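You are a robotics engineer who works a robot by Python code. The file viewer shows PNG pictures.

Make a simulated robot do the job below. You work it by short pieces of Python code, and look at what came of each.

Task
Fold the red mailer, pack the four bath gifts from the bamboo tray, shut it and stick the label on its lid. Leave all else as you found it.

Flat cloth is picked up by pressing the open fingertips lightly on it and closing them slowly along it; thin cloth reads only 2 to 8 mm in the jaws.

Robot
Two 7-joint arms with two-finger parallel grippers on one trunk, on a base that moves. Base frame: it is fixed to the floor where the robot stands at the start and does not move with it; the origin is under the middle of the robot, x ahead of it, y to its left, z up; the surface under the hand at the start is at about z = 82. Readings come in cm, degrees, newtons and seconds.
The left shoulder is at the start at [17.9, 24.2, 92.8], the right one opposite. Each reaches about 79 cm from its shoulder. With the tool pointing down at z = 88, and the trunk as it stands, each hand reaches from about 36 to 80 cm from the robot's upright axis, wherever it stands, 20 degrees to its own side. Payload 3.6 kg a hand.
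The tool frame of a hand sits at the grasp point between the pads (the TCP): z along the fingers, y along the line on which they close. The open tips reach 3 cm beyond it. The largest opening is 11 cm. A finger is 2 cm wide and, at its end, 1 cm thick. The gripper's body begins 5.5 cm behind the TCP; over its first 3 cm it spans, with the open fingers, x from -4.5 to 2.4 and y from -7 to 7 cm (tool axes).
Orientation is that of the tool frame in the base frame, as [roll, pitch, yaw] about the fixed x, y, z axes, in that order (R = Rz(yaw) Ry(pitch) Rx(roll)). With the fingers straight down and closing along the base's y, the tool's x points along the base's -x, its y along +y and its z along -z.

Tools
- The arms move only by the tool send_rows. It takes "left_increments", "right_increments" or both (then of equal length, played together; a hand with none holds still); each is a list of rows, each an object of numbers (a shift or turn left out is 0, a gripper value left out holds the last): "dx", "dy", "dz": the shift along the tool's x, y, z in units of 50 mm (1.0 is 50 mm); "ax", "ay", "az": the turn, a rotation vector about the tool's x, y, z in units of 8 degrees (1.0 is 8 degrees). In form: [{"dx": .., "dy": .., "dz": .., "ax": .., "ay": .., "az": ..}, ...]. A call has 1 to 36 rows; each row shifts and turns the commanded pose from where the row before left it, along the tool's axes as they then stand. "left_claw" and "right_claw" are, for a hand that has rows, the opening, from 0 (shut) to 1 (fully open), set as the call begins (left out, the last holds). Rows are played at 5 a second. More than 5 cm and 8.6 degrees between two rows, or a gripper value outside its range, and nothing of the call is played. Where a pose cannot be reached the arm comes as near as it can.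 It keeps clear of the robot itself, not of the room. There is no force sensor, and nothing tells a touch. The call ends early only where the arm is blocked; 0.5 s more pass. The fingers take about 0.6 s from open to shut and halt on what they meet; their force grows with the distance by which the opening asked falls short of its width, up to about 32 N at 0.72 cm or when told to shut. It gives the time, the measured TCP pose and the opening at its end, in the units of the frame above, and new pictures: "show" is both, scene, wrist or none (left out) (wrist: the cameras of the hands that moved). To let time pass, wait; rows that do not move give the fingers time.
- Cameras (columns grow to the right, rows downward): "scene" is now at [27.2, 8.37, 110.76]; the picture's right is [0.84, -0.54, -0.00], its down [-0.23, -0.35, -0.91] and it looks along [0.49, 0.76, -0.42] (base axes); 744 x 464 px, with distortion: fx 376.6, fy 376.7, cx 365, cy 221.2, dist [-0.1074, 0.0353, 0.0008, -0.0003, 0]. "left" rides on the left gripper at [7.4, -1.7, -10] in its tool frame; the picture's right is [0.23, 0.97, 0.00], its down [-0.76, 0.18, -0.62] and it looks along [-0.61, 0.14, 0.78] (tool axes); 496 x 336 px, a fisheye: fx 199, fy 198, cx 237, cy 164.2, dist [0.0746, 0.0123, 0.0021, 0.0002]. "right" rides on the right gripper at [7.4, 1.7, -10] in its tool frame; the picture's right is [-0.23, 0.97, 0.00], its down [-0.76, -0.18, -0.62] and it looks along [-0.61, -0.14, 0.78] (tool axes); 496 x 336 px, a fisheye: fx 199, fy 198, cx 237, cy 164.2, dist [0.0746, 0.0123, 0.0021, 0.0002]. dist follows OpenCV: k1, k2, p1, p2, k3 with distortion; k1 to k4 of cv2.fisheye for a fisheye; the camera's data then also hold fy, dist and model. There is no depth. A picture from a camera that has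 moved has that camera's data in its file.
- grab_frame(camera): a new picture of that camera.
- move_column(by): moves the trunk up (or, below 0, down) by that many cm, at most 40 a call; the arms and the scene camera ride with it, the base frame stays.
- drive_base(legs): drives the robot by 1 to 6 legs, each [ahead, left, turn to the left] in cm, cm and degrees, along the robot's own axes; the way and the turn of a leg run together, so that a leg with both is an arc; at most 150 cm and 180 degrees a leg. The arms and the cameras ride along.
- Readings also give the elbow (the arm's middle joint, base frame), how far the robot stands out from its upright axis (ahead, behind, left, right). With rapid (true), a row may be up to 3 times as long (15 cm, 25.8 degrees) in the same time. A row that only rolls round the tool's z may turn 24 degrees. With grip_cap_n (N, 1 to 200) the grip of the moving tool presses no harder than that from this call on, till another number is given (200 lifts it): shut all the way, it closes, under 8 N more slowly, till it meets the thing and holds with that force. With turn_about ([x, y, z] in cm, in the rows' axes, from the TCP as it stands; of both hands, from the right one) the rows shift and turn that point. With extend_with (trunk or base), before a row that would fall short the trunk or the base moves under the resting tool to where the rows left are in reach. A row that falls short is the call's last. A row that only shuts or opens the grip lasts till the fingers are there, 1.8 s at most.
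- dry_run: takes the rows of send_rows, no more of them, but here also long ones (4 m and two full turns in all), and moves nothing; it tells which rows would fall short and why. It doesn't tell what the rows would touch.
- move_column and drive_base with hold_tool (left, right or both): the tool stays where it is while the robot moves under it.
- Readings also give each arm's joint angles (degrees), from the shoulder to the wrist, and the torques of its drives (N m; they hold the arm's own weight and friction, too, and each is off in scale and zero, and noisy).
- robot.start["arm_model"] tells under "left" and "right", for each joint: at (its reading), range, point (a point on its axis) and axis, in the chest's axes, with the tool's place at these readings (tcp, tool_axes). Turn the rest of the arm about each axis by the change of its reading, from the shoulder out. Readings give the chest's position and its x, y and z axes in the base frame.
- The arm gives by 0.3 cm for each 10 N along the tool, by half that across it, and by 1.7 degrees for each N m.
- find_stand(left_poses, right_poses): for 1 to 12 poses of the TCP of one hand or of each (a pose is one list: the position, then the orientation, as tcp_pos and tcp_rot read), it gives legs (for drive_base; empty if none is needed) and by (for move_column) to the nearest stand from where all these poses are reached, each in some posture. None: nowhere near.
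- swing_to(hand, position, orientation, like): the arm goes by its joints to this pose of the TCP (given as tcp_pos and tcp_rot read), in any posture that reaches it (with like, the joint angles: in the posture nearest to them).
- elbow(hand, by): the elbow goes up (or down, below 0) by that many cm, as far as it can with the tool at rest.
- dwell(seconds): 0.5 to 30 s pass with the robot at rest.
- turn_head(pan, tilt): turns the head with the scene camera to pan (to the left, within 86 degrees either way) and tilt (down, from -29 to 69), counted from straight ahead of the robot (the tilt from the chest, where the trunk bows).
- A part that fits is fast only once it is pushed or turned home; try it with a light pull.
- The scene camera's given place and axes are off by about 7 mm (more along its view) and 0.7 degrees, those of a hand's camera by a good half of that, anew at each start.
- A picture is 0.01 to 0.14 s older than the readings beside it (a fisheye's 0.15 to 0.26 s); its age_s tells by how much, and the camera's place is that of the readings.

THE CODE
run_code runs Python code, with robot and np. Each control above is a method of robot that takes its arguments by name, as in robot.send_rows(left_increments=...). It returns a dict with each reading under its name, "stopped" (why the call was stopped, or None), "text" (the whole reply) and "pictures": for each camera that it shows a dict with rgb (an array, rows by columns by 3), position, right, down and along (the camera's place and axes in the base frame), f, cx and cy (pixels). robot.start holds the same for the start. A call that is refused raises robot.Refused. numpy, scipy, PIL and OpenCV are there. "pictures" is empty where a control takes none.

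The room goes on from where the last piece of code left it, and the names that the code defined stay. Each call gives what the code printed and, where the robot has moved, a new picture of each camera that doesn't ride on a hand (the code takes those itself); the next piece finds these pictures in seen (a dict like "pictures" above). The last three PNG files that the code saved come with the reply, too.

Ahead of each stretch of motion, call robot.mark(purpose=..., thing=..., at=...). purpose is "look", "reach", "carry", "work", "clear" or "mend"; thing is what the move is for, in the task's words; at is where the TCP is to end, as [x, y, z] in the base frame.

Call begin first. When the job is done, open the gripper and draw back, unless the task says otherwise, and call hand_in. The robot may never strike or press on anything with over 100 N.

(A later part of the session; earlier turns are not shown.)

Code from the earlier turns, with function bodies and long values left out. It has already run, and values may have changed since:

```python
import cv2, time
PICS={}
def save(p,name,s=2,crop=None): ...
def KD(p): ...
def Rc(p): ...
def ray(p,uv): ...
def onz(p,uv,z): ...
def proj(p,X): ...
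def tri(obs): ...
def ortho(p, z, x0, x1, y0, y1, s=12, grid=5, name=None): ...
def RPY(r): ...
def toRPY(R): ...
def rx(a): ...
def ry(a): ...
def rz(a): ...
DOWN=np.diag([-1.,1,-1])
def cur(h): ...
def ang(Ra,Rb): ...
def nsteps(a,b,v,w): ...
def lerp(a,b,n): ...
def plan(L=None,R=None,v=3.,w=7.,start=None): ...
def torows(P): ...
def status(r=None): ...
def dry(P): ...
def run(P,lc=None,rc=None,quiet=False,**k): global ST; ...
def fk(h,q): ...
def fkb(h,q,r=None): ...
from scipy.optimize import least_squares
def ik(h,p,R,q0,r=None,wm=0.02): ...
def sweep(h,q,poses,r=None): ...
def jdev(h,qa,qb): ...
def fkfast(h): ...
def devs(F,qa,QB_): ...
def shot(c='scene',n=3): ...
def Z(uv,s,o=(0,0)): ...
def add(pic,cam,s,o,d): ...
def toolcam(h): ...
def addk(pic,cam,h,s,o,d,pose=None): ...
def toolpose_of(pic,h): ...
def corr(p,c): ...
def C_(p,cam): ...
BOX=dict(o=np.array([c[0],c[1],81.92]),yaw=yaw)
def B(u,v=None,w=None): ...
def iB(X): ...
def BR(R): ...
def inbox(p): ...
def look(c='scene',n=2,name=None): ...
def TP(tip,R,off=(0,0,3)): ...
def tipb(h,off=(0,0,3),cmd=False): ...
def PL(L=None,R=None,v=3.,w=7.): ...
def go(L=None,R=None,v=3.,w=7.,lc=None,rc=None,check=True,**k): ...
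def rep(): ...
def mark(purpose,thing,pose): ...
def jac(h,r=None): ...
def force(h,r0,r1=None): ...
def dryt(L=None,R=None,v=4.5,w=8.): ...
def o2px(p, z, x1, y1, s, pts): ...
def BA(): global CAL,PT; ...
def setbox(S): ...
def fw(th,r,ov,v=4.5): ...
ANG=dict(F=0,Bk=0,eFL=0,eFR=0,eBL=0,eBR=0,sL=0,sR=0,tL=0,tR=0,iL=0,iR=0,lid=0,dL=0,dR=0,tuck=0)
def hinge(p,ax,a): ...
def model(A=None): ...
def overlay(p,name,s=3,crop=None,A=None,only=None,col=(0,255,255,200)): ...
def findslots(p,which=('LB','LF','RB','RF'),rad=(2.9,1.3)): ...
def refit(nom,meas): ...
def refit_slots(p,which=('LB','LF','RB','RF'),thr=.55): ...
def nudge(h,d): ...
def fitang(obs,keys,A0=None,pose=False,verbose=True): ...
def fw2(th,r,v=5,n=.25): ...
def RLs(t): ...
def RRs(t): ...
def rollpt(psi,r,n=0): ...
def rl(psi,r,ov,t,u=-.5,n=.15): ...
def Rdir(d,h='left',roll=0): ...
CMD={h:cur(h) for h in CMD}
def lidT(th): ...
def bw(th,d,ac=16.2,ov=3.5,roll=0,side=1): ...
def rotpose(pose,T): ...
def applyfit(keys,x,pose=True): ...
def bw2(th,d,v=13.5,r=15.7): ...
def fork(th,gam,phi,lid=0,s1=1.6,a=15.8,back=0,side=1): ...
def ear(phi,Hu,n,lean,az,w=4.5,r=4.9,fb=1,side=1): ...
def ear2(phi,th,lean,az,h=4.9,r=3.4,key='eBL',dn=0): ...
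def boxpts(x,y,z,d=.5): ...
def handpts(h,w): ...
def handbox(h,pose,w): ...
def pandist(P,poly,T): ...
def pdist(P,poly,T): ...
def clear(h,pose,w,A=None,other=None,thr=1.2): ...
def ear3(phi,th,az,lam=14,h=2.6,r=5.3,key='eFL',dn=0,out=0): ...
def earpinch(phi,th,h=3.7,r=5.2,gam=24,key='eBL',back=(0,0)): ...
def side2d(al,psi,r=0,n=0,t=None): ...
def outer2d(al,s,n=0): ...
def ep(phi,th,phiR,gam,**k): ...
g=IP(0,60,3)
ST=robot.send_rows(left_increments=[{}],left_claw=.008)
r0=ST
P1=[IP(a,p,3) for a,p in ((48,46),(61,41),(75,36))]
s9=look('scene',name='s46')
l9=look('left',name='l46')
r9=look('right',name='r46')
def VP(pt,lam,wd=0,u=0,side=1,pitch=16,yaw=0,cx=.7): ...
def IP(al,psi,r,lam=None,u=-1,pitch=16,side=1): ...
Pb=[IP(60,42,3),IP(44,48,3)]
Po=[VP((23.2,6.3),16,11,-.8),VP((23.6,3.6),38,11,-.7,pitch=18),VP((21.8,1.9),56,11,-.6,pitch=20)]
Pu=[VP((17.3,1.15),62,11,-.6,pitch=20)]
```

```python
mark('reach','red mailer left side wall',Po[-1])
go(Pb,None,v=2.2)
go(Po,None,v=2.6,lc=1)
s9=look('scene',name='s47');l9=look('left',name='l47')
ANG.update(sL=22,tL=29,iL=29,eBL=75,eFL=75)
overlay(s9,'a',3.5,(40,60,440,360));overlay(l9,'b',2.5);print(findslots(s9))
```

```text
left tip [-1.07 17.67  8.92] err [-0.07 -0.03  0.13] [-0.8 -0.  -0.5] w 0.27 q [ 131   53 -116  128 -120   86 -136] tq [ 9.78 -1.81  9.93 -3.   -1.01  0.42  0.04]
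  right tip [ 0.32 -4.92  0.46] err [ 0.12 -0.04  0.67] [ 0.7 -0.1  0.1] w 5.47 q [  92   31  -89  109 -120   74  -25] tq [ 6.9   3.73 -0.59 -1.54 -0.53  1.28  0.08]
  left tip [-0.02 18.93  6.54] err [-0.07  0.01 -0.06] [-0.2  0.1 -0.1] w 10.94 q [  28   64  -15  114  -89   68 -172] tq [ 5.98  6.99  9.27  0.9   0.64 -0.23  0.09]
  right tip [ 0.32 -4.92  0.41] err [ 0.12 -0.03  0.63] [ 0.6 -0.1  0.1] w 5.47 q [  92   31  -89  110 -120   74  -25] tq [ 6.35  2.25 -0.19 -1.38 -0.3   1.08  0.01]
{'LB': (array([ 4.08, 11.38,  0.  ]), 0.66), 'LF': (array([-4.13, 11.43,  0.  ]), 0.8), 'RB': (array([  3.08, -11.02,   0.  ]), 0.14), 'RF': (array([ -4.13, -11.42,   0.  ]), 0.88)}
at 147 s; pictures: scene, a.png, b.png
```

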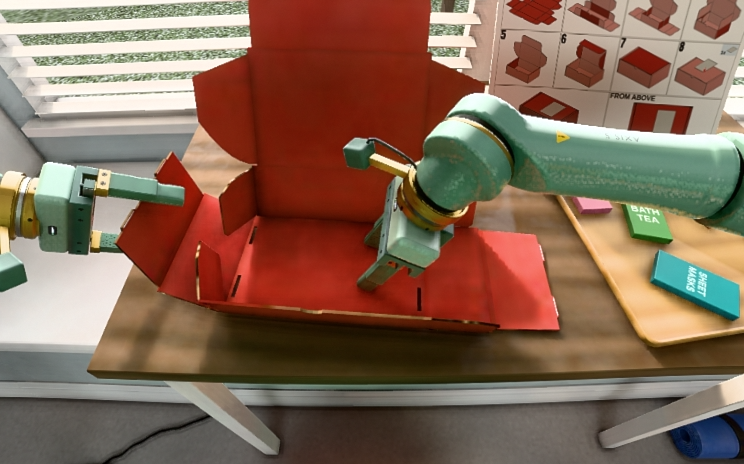

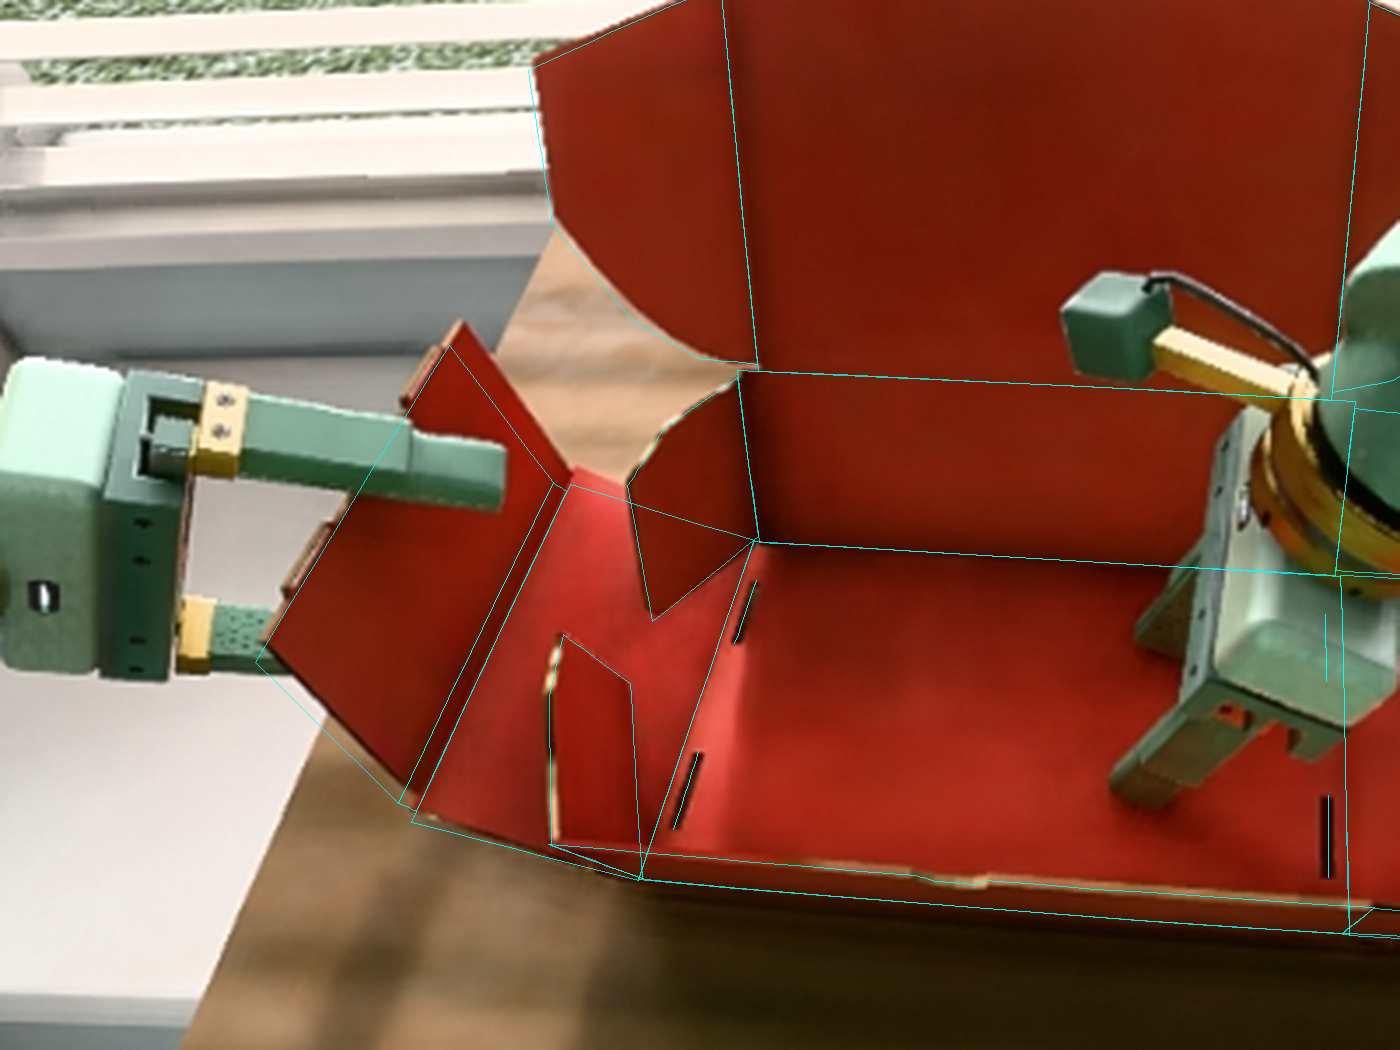

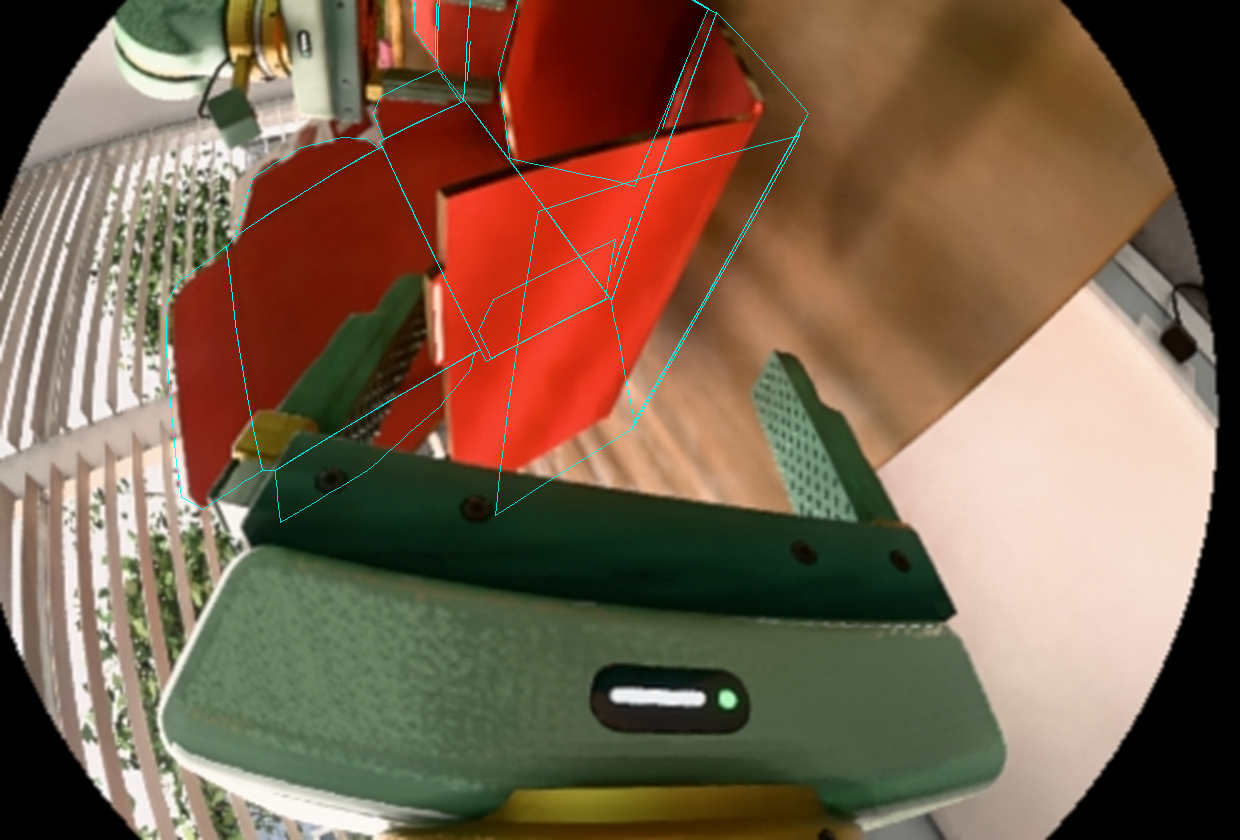

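```python
o=(40,60)
def fitside(obs,keys,link=None):
    def f(x):
        A={**ANG,**dict(zip(keys,x))}
        if link:
            for a,b in link: A[a]=A[b]
        _,T=model(A);res=[]
        for p,pan,fl,uv in obs:
            X=(T[pan]@np.array([fl[0],fl[1],fl[2] if len(fl)>2 else 0,1.]))[:3];res.append(proj(p,B(X))[0]-uv)
        return np.ravel(res)
    s=least_squares(f,[ANG[k] for k in keys]);print(dict(zip(keys,s.x.round(1))),np.abs(s.fun).reshape(-1,2).max(1).round(1))
    ANG.update(dict(zip(keys,map(float,s.x))))
    if link:
        for a,b in link: ANG[a]=ANG[b]
fitside([(s9,'iL',(7.05,27.9),Z((462,321),3.5,o)),(s9,'iL',(-7.05,27.9),Z((263,640),3.5,o)),(s9,'sL',(7.75,19.75),Z((573,464),3.5,o)),(l9,'iL',(-7.05,27.9),Z((440,193),2.5)),(l9,'sL',(-7.75,19.75),Z((762,103),2.5))],['sL','iL'],[('tL','iL')])
print(clear('left',cur('left'),10.94,thr=2))
def VV(al,s,lam,wd,u=-.6,pitch=18,side=1,n=0): return VP(outer2d(al,s,n),lam,wd,u,side,pitch)
a0=ANG['sL'];ps=2*ANG['iL']
Pr=[(a0,VP(outer2d(a0,7.2,1.1),55,11,-.6,pitch=19)),(a0,VV(a0,4.9,54,11,n=.15,pitch=19))]+[(a,VV(a,4.9,l,11)) for a,l in ((42,53),(55,52),(68,52),(80,52))]
for a,w in Pr:
  for p_ in (ps,60): print(round(a),p_,iB(w[0]+w[1]@[0,0,3]),clear('left',w,11,{'sL':a,'tL':p_/2,'iL':p_/2,'eBL':85,'eFL':85},thr=1.5))
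print(dryt([w for a,w in Pr],None))
overlay(l9,'b',2.5)
```

```text
{'sL': np.float64(31.5), 'iL': np.float64(25.3)} [0.7 0.3 0.4 0.8 1.9]
hands 16.6 f+-table:1.35 f--iL:1.43
32 50.63574165837574 [ 0.06 15.91  7.23] hands 13.4 f+-sL:1.17 f+-tL:1.17 f+-iL:1.41 body-iL:1.06
32 60 [ 0.06 15.91  7.23] hands 13.4 f+-sL:1.17 f+-tL:1.17 f+-iL:1.46
32 50.63574165837574 [ 0.06 13.37  6.79] hands 11.0 f+-sL:0.04 f+-tL:0.04 f+-iL:0.27 body-iL:-0.12
32 60 [ 0.06 13.37  6.79] hands 11.0 f+-sL:0.04 f+-tL:0.04 f+-iL:0.32 body-iL:-0.06
42 50.63574165837574 [ 0.07 12.69  7.58] hands 10.1 f+-sL:0.08 f+-tL:0.34 f+-iL:0.67 body-iL:-0.08
42 60 [ 0.07 12.69  7.58] hands 10.1 f+-sL:0.08 f+-tL:0.34 f+-iL:0.71 body-iL:0.94
55 50.63574165837574 [ 0.07 11.8   8.28] hands 9.0 f+-sL:0.04 f+-tL:0.90 f+-iL:1.33 body-iL:1.43
55 60 [ 0.07 11.8   8.28] hands 9.0 f+-sL:0.04 f+-tL:0.90 f+-iL:1.37
68 50.63574165837574 [ 0.07 10.84  8.84] hands 7.9 f+-sL:0.00 f+-tL:1.46 f--iL:1.36
68 60 [ 0.07 10.84  8.84] hands 7.9 f+-sL:0.00 f+-tL:1.46 f--iL:1.23
80 50.63574165837574 [0.07 9.86 9.15] hands 6.9 f+-eFL:0.93 f+-eBL:1.27 f+-sL:-0.04 f--iL:0.75
80 60 [0.07 9.86 9.15] hands 6.9 f+-eFL:0.93 f+-eBL:1.27 f+-sL:-0.04 f--iL:0.89
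(6, 'every row is in reach')
at 147 s; pictures: scene, b.png
```

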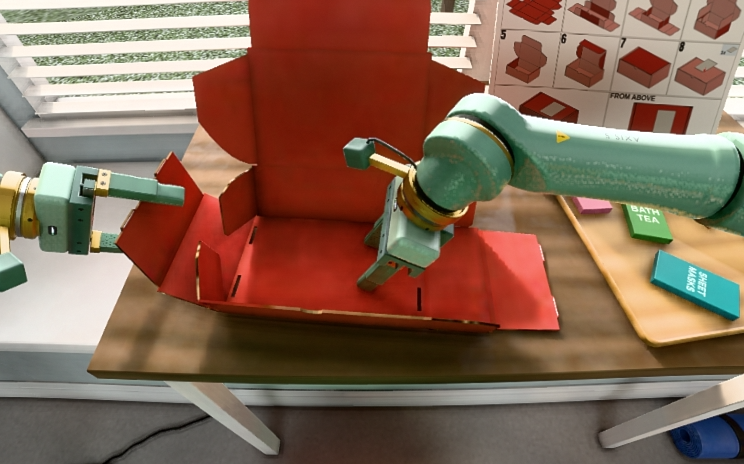

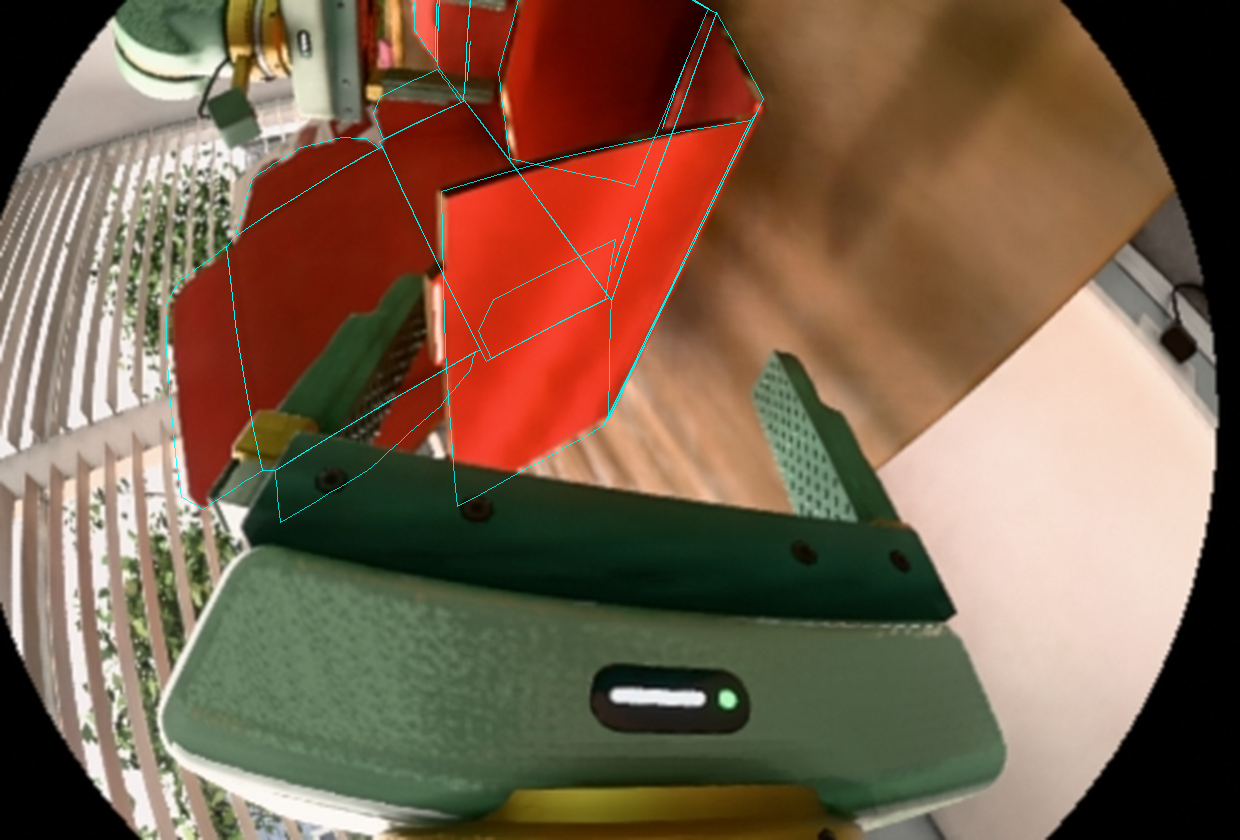

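```python
Pr=[(a0,VP(outer2d(a0,7.2,1.1),57,11,-.6,pitch=20)),(a0,VV(a0,4.9,58,11,n=.15,pitch=20))]+[(a,VV(a,4.9,l,11,pitch=20)) for a,l in ((42,58),(55,59),(70,61),(85,63))]
for a,w in Pr: print(round(a),clear('left',w,11,{'sL':a,'tL':26,'iL':26,'eBL':87,'eFL':87},thr=1.0))
W=[w for a,w in Pr];print(dryt(W,None))
mark('work','red mailer left side wall',W[-1])
go(W,None,v=[2.2,1.8,1.2,1.2,1.2,1.2])
s9=look('scene',name='s48');l9=look('left',name='l48')
ANG.update(sL=85,eBL=88,eFL=88)
overlay(s9,'a',4,(100,80,420,360));overlay(l9,'b',2.5);print(findslots(s9))
```

```text
32 hands 13.7 
32 hands 11.5 f+-sL:0.23 f+-tL:0.23 f+-iL:0.51 body-iL:-0.06
42 hands 10.8 f+-sL:0.08 f+-tL:0.58 f+-iL:0.96 body-iL:0.52
55 hands 10.0 f+-sL:0.03
70 hands 9.2 f+-sL:-0.02 f--iL:0.78
85 hands 8.4 f+-eFL:0.84 f+-sL:-0.08
(6, 'every row is in reach')
  left tip [-0.04 10.41  9.86] err [-0.09  0.04  0.12] [ 0.3  0.2 -0.2] w 11.0 q [  35   56  -21  122  -98   64 -154] tq [ 6.75  4.32  8.8   3.07  1.47 -0.45  0.21]
  right tip [ 0.31 -4.92  0.41] err [ 0.12 -0.03  0.63] [ 0.6 -0.   0.1] w 5.47 q [  93   31  -89  110 -120   74  -25] tq [ 6.73  2.32 -0.19 -1.63 -0.43  0.94  0.06]
{'LB': (array([ 3.98, 11.47,  0.  ]), 0.65), 'LF': (array([-4.13, 11.47,  0.  ]), 0.68), 'RB': (array([  3.08, -10.97,   0.  ]), 0.18), 'RF': (array([ -4.13, -11.42,   0.  ]), 0.86)}
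at 149 s; pictures: scene, a.png, b.png
```

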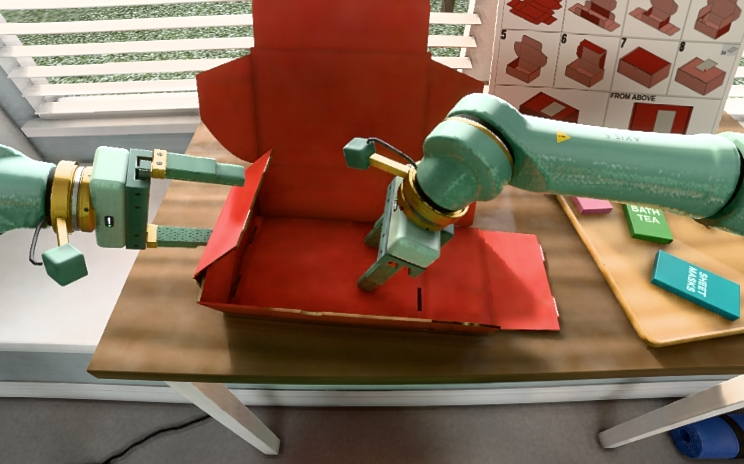

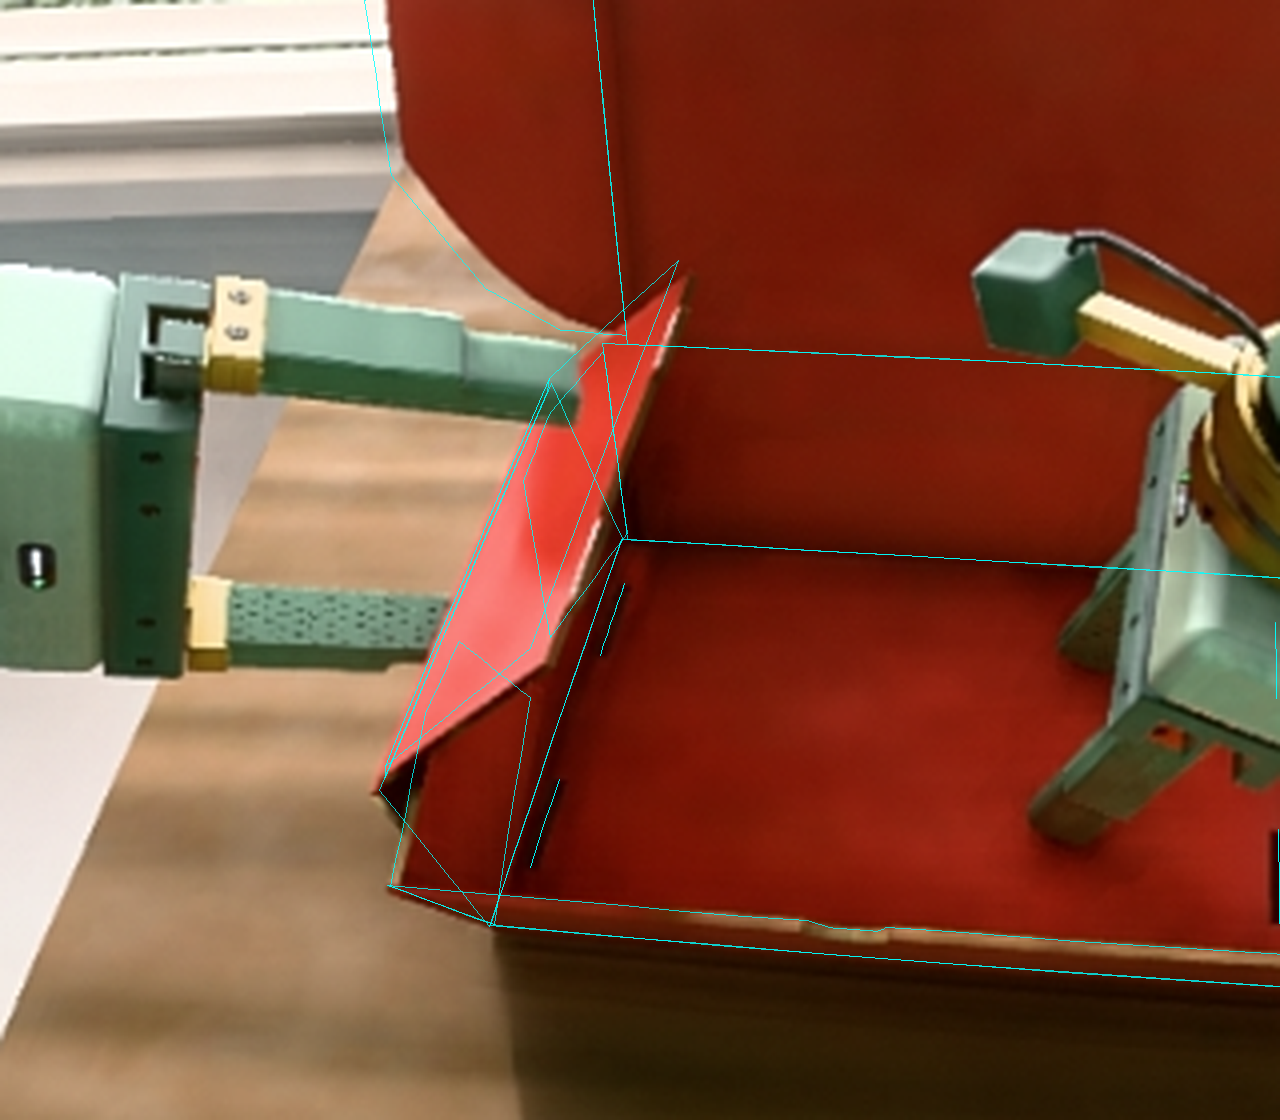

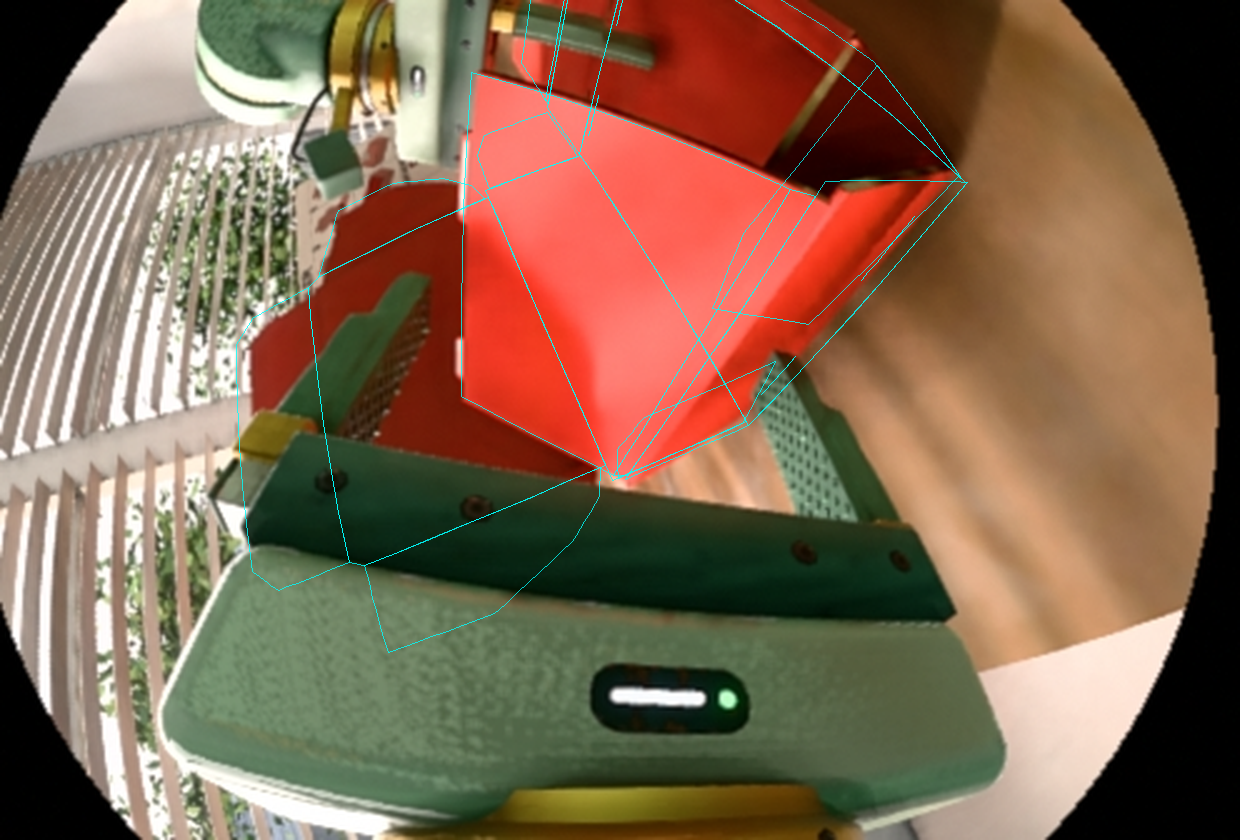

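```python
def VW(al,psi,s=4.9,r=3.2,t=None,side=1,pitch=20,u=-.6):
    L=outer2d(al,s);P=side2d(al,psi,r,0,t);d=P-L;wd=np.linalg.norm(d);lam=np.degrees(np.arctan2(d[1],-d[0]))
    return VP(L,lam,wd,u,side,pitch),wd,lam
ANG.update(F=70,Bk=68,tL=27,iL=27)
w1=VV(85.5,4.9,64,8.5,pitch=20);w2,d2,l2=VW(86,54);w3,d3,l3=VW(88,70);w4,d4,l4=VW(89,86)
print(d2,l2,d3,l3,d4,l4,dryt([w1,w2,w3,w4],None))
mark('work','red mailer left inner wall',w4)
go([w1],None,v=4,lc=8.5/11);go([w2],None,v=4,lc=d2/11);r0=ST
s9=look('scene',name='s49');l9=look('left',name='l49');ANG.update(sL=86);overlay(l9,'c',2)
go([w3],None,v=1.5,w=5,lc=d3/11)
s9=look('scene',name='s50');l9=look('left',name='l50');print(force('left',r0))
ANG.update(sL=88,tL=35,iL=35,eBL=90,eFL=90)
overlay(s9,'a',4,(100,80,420,360));overlay(l9,'b',2.5);print(findslots(s9))
```

```text
6.068426262826178 65.07075270060956 5.673223296404024 54.392366764921576 5.181151505398988 44.60416581507228 (6, 'every row is in reach')
  left tip [ 0.07 10.88  8.77] err [ 0.03 -0.07  0.1 ] [ 0.1 -0.1 -0.3] w 8.49 q [  33   56  -20  120  -95   63 -159] tq [ 6.16  4.73  7.72  1.51  0.8  -0.23  0.2 ]
  right tip [ 0.32 -4.93  0.41] err [ 0.12 -0.04  0.63] [ 0.6 -0.1  0. ] w 5.47 q [  92   31  -89  110 -120   74  -25] tq [ 6.77  2.75 -0.09 -1.   -0.36  1.06  0.1 ]
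  left tip [-0.07 11.41  7.65] err [-0.1  -0.08  0.04] [-0.1  0.3 -0.3] w 6.11 q [  30   55  -19  119  -93   62 -162] tq [ 6.5   4.85  7.76  1.63  0.92 -0.29  0.14]
  right tip [ 0.32 -4.93  0.41] err [ 0.12 -0.04  0.63] [ 0.5 -0.1  0. ] w 5.47 q [  93   31  -89  110 -120   74  -25] tq [ 6.86  2.45 -0.11 -1.05 -0.3   1.05  0.1 ]
  left tip [-0.08 10.99  7.37] err [-0.12  0.06  0.15] [-0.5  0.4 -0.1] w 5.75 q [  39   57  -27  122 -105   66 -153] tq [ 6.01  5.12  7.26  0.37  0.05 -0.17  0.1 ]
  right tip [ 0.32 -4.94  0.41] err [ 0.12 -0.05  0.63] [ 0.5 -0.   0.1] w 5.47 q [  92   31  -89  110 -120   74  -25] tq [ 6.61  2.66 -0.12 -1.03 -0.14  1.11  0.04]
[-2.96 -0.31  3.1 ]
{'LB': (array([ 3.48, 11.32,  0.  ]), 0.29), 'LF': (array([-4.43, 11.18,  0.  ]), 0.6), 'RB': (array([  3.08, -10.97,   0.  ]), 0.15), 'RF': (array([ -4.13, -11.42,   0.  ]), 0.88)}
at 151 s; pictures: scene, c.png, a.png, b.png
```

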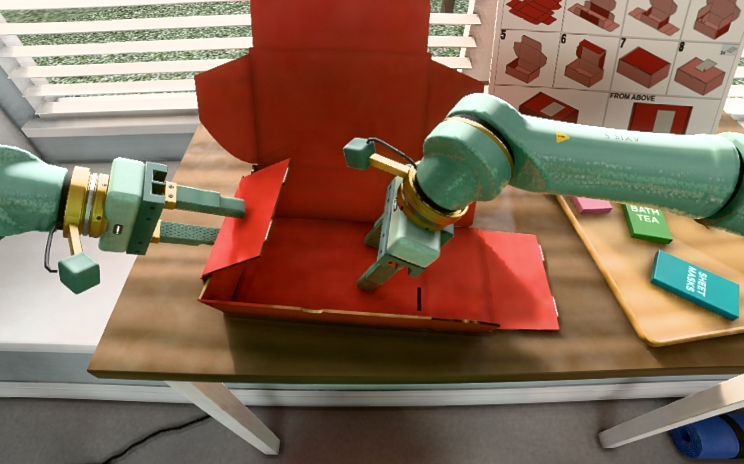

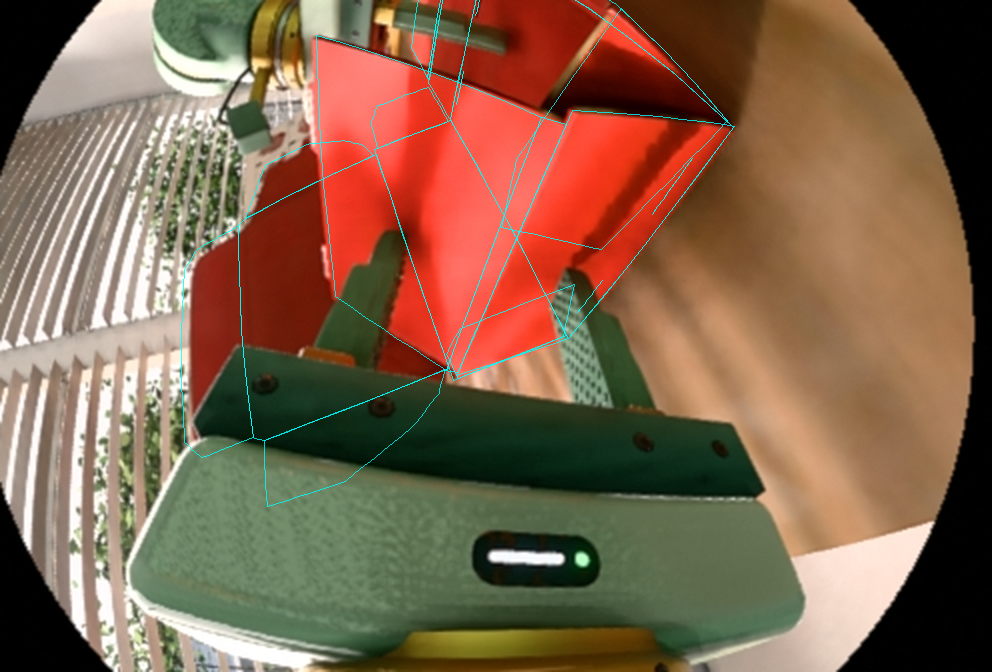

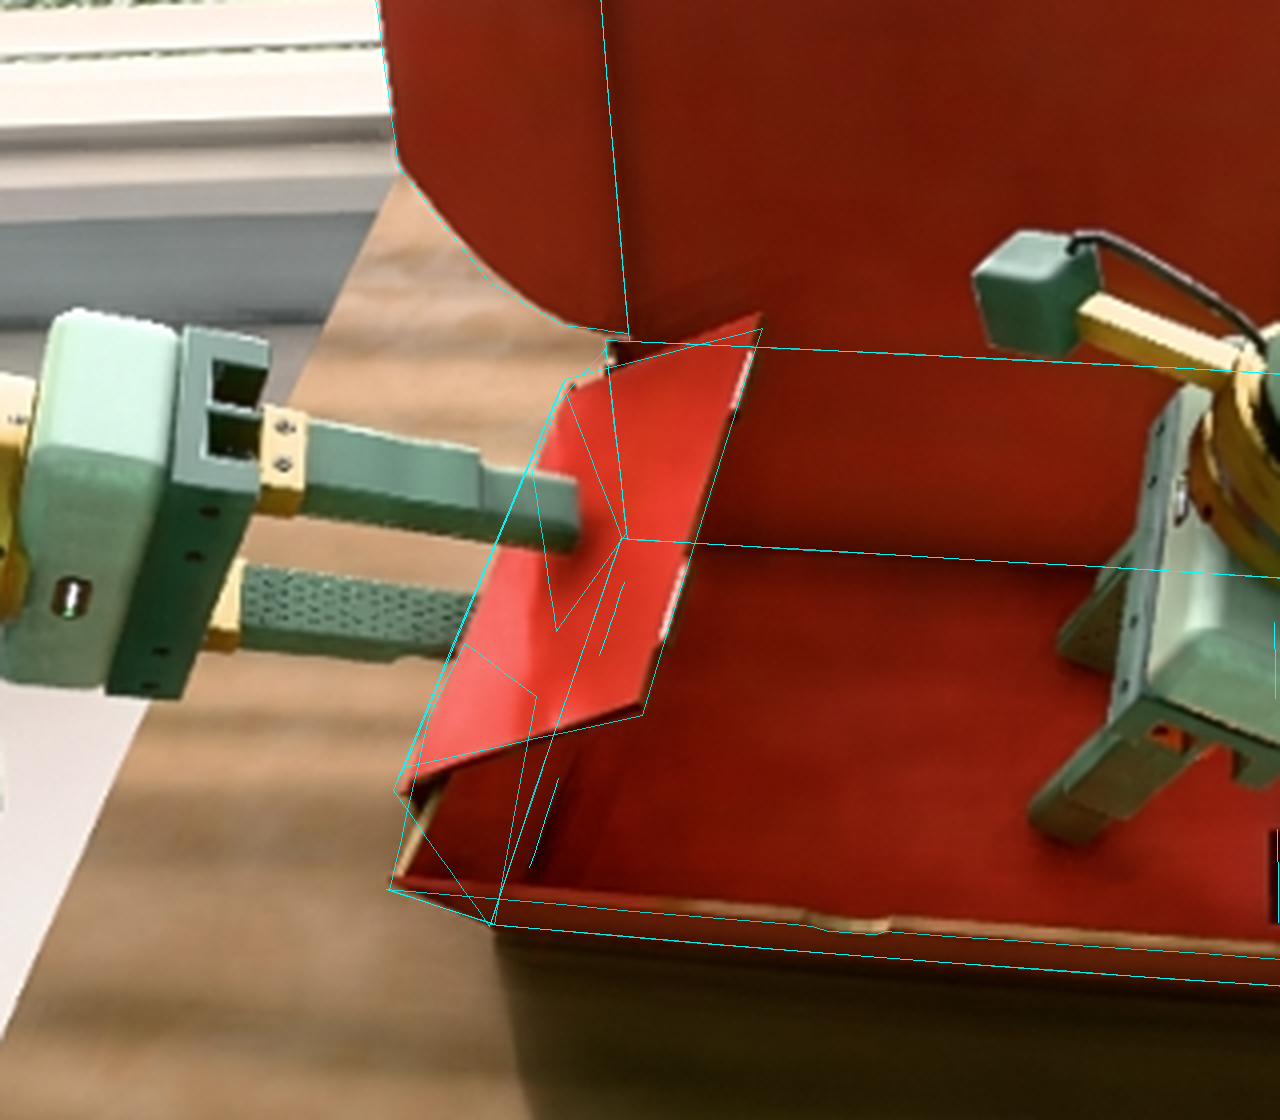

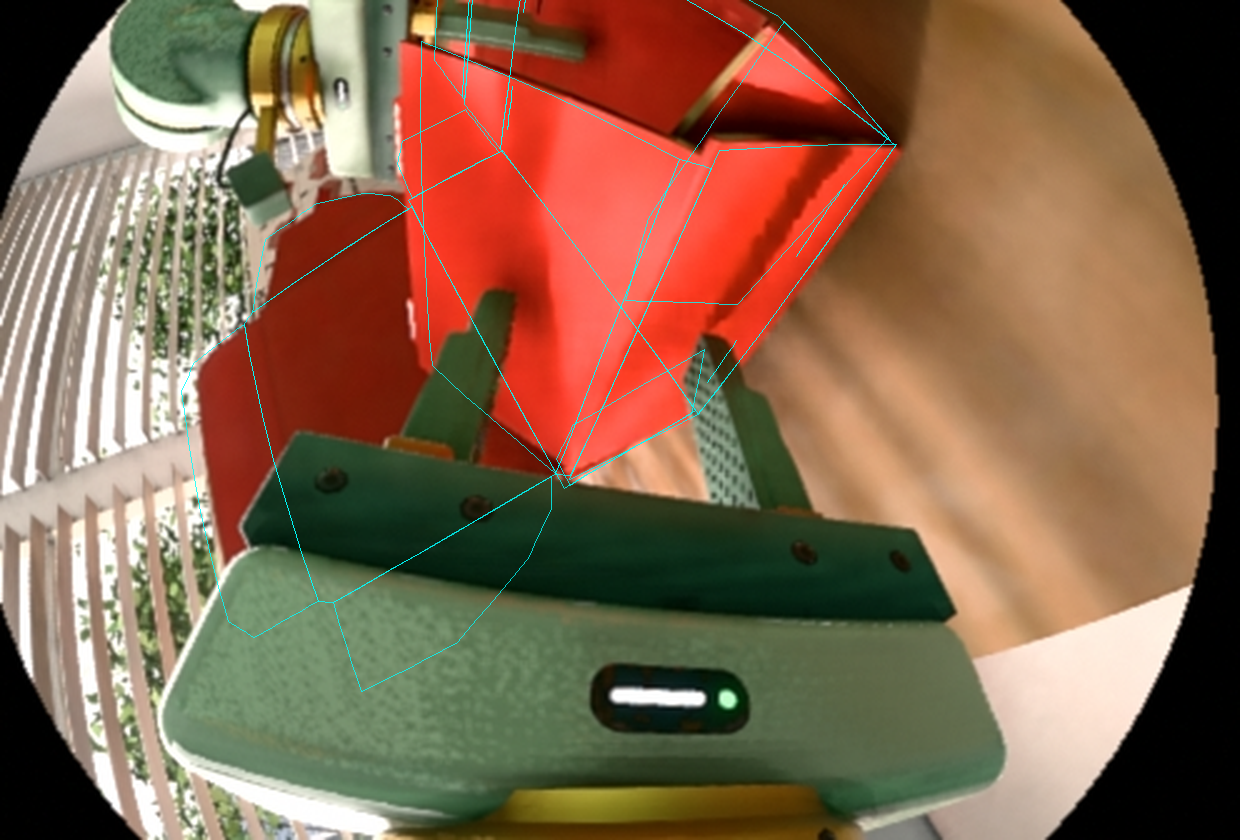

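```python
def scanF(p,lo=60,hi=96):
    g=p['rgb'][...,1].astype(np.float32);sc=[]
    for a in np.arange(lo,hi,.5):
        _,T=model({'F':a});v=np.r_[np.linspace(-10.5,-2,25),np.linspace(2,10.5,25)];X=(np.c_[np.full(50,-15.2),v,np.full(50,-.125),np.ones(50)]@T['F'].T)[:,:3]
        uv=proj(p,B(X)).astype(np.float32);sc.append(np.median(cv2.remap(g,uv[:,:1],uv[:,1:],cv2.INTER_LINEAR)))
    return lo+.5*int(np.argmax(sc))
def scanB(p,lo=60,hi=96):
    im=p['rgb'].astype(np.float32);red=np.clip((im[...,0]-1.8*im[...,1])/30,0,1);sc=[]
    for a in np.arange(lo,hi,.5):
        _,T=model({'Bk':a});s=0
        for pan,pts,n in (('tuck',[(u,10.5) for u in np.linspace(30.8,33.5,10)],(0,1)),('tuck',[(u,-10.5) for u in np.linspace(30.8,33.5,10)],(0,-1)),('dR',[(27+2.4*t,-17.7+6.7*t) for t in np.linspace(.2,.8,10)],(.94,-.34))):
            for sg in (1,-1):
                q=np.array(pts)+sg*.12*np.array(n);X=(np.c_[q,np.zeros(10),np.ones(10)]@T[pan].T)[:,:3];uv=proj(p,B(X)).astype(np.float32)
                s-=sg*cv2.remap(red,uv[:,:1],uv[:,1:],cv2.INTER_LINEAR).mean()
        sc.append(s)
    return lo+.5*int(np.argmax(sc))
for k in ('s44','s47','s48','s49','s50'): print(k,scanF(PICS[k]),scanB(PICS[k]))
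w4,d4,l4=VW(89,86);w5,d5,l5=VW(89,102)
mark('work','red mailer left inner wall',w5)
go([w4],None,v=1.5,w=5,lc=d4/11);s9=look('scene',name='s51');print(force('left',r0),scanF(s9),scanB(s9))
go([w5],None,v=1.5,w=5,lc=d5/11);print(d4,d5)
s9=look('scene',name='s52');l9=look('left',name='l52');print(force('left',r0),scanF(s9),scanB(s9))
ANG.update(sL=89,tL=51,iL=51,F=scanF(s9),Bk=scanB(s9))
overlay(s9,'a',4,(100,80,420,360));overlay(l9,'b',2.5)
```

```text
s44 76.0 71.5
s47 72.5 67.5
s48 71.5 65.0
s49 71.5 65.0
s50 73.0 66.0
  err left [ 0.13 -0.03  0.5 ] 0.9
  left tip [ 0.19 10.59  7.3 ] err [ 0.13 -0.01  0.5 ] [-0.9 -0.  -0.1] w 5.28 q [  48   57  -34  125 -116   73 -147] tq [ 4.39  5.82  4.55 -0.95 -0.77  0.44  0.  ]
  right tip [ 0.32 -4.94  0.41] err [ 0.12 -0.05  0.63] [ 0.6 -0.1  0. ] w 5.47 q [  92   31  -89  109 -120   74  -25] tq [ 6.52  2.3  -0.25 -0.99 -0.26  1.21  0.11]
[-5.01 -0.42 10.11] 75.0 68.5
  err left [-0.06 -0.03  1.16] 1.9
  left tip [ 0.02 10.46  7.53] err [-0.05 -0.05  1.16] [-1.8 -0.5 -0.1] w 4.84 q [  55   56  -40  127 -125   81 -144] tq [ 1.42  6.88  0.25 -2.65 -1.25  1.48 -0.12]
  right tip [ 0.33 -4.95  0.42] err [ 0.12 -0.06  0.63] [ 0.7 -0.3 -0. ] w 5.47 q [  92   31  -89  109 -120   74  -25] tq [ 6.94  3.18 -0.4  -0.26 -0.01  1.6   0.09]
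5.181151505398988 4.602049728140824
[-6.99 -1.06 21.18] 76.5 70.0
at 153 s; pictures: scene, a.png, b.png
```

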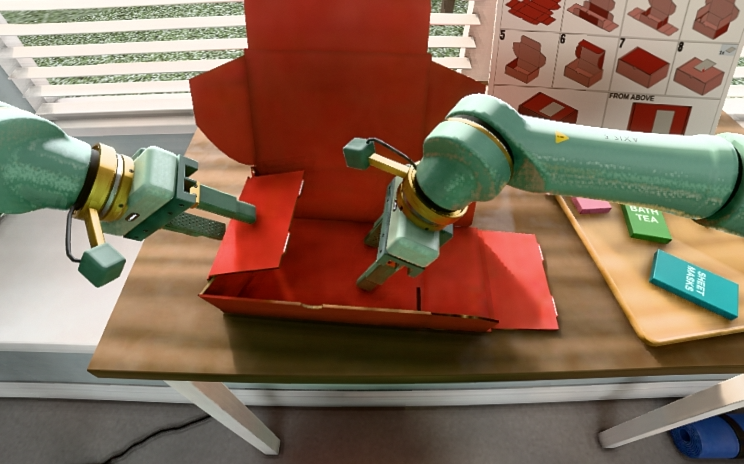

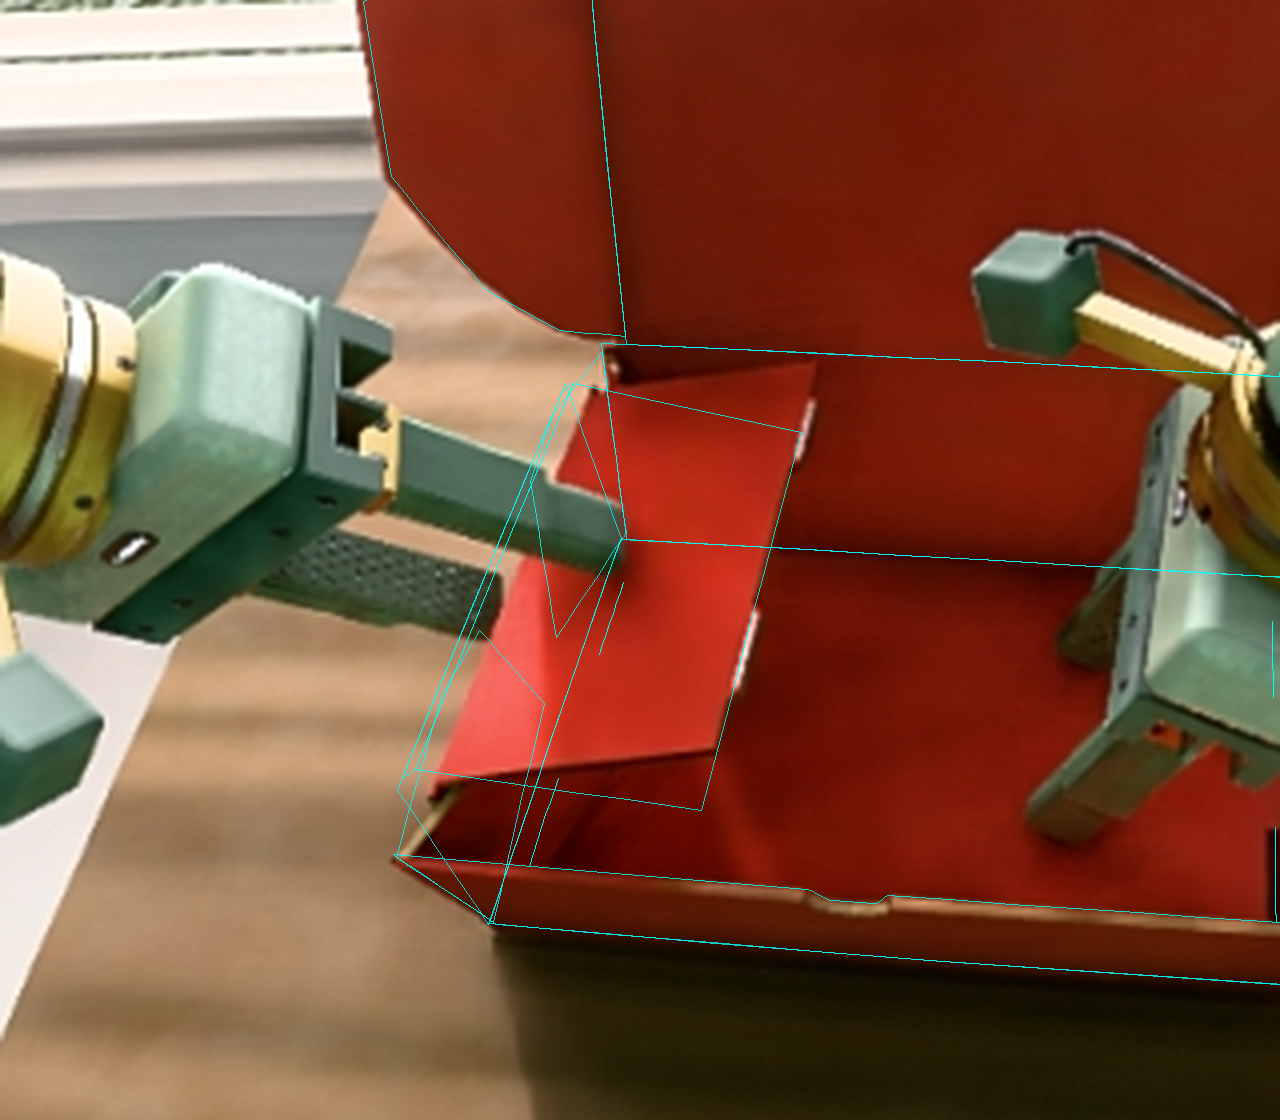

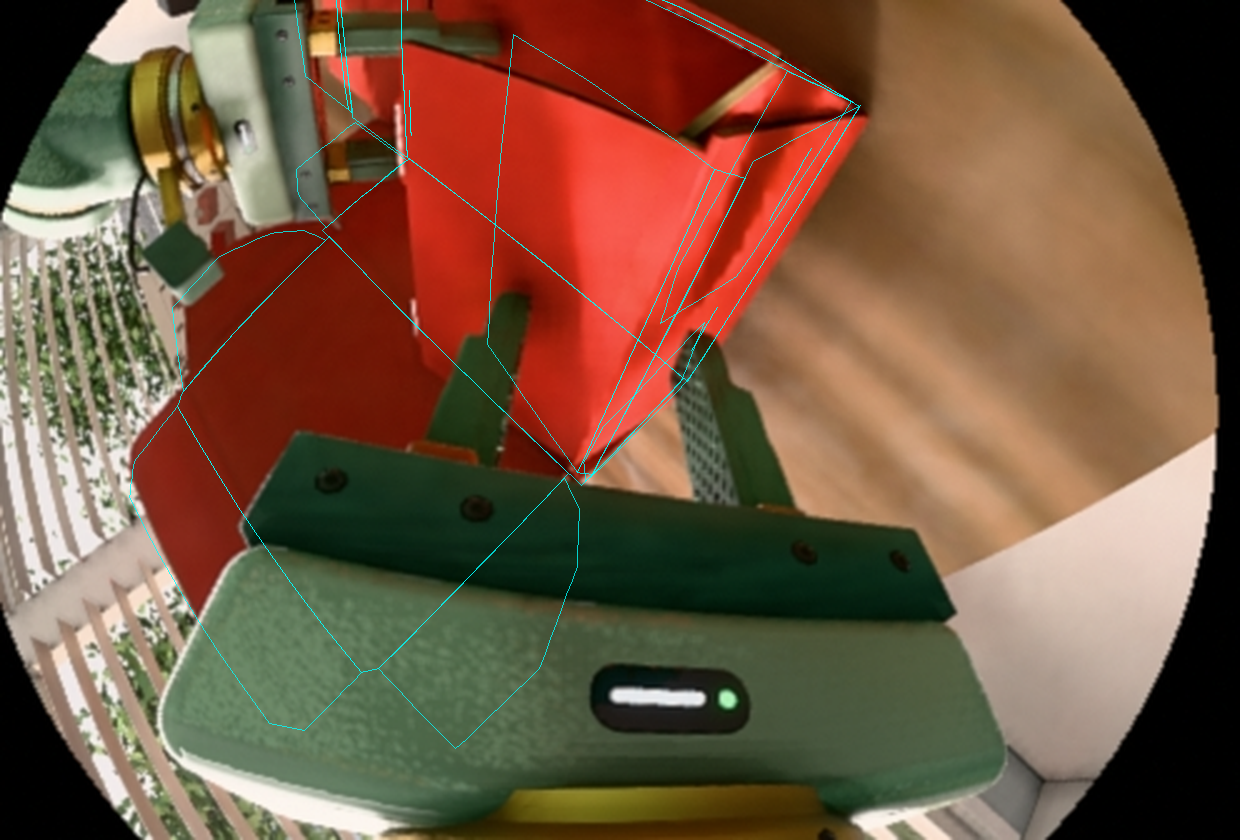

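```python
s9=look('scene',name='s53');l9=look('left',name='l53');r9=look('right',name='r53');print(scanF(s9),scanB(s9))
o=(100,80);ANG.update(sL=95,tL=60,iL=15)
fitside([(s9,'iL',(7.05,27.9),Z((816,363),4,o)),(s9,'iL',(-7.05,27.9),Z((714,748),4,o)),(s9,'sL',(-7.75,19.75),Z((430,798),4,o)),(s9,'sL',(7.75,19.75),Z((590,392),4,o)),(s9,'iL',(-7.35,20.4,-.25),Z((442,776),4,o)),(l9,'iL',(-7.05,27.9),Z((402,42),2.5)),(l9,'sL',(-7.75,19.75,-.25),Z((733,137),2.5))],['sL','tL','iL'])
ANG.update(eFL=110,eBL=110)
overlay(s9,'a',7,(170,140,350,340));overlay(l9,'b',4,(130,0,400,220));save(r9,'c',2.5)
```

```text
76.5 70.0
{'sL': np.float64(95.4), 'tL': np.float64(58.7), 'iL': np.float64(13.1)} [0.7 0.7 1.3 1.8 1.4 0.6 3. ]
at 153 s; pictures: a.png, b.png, c.png
```

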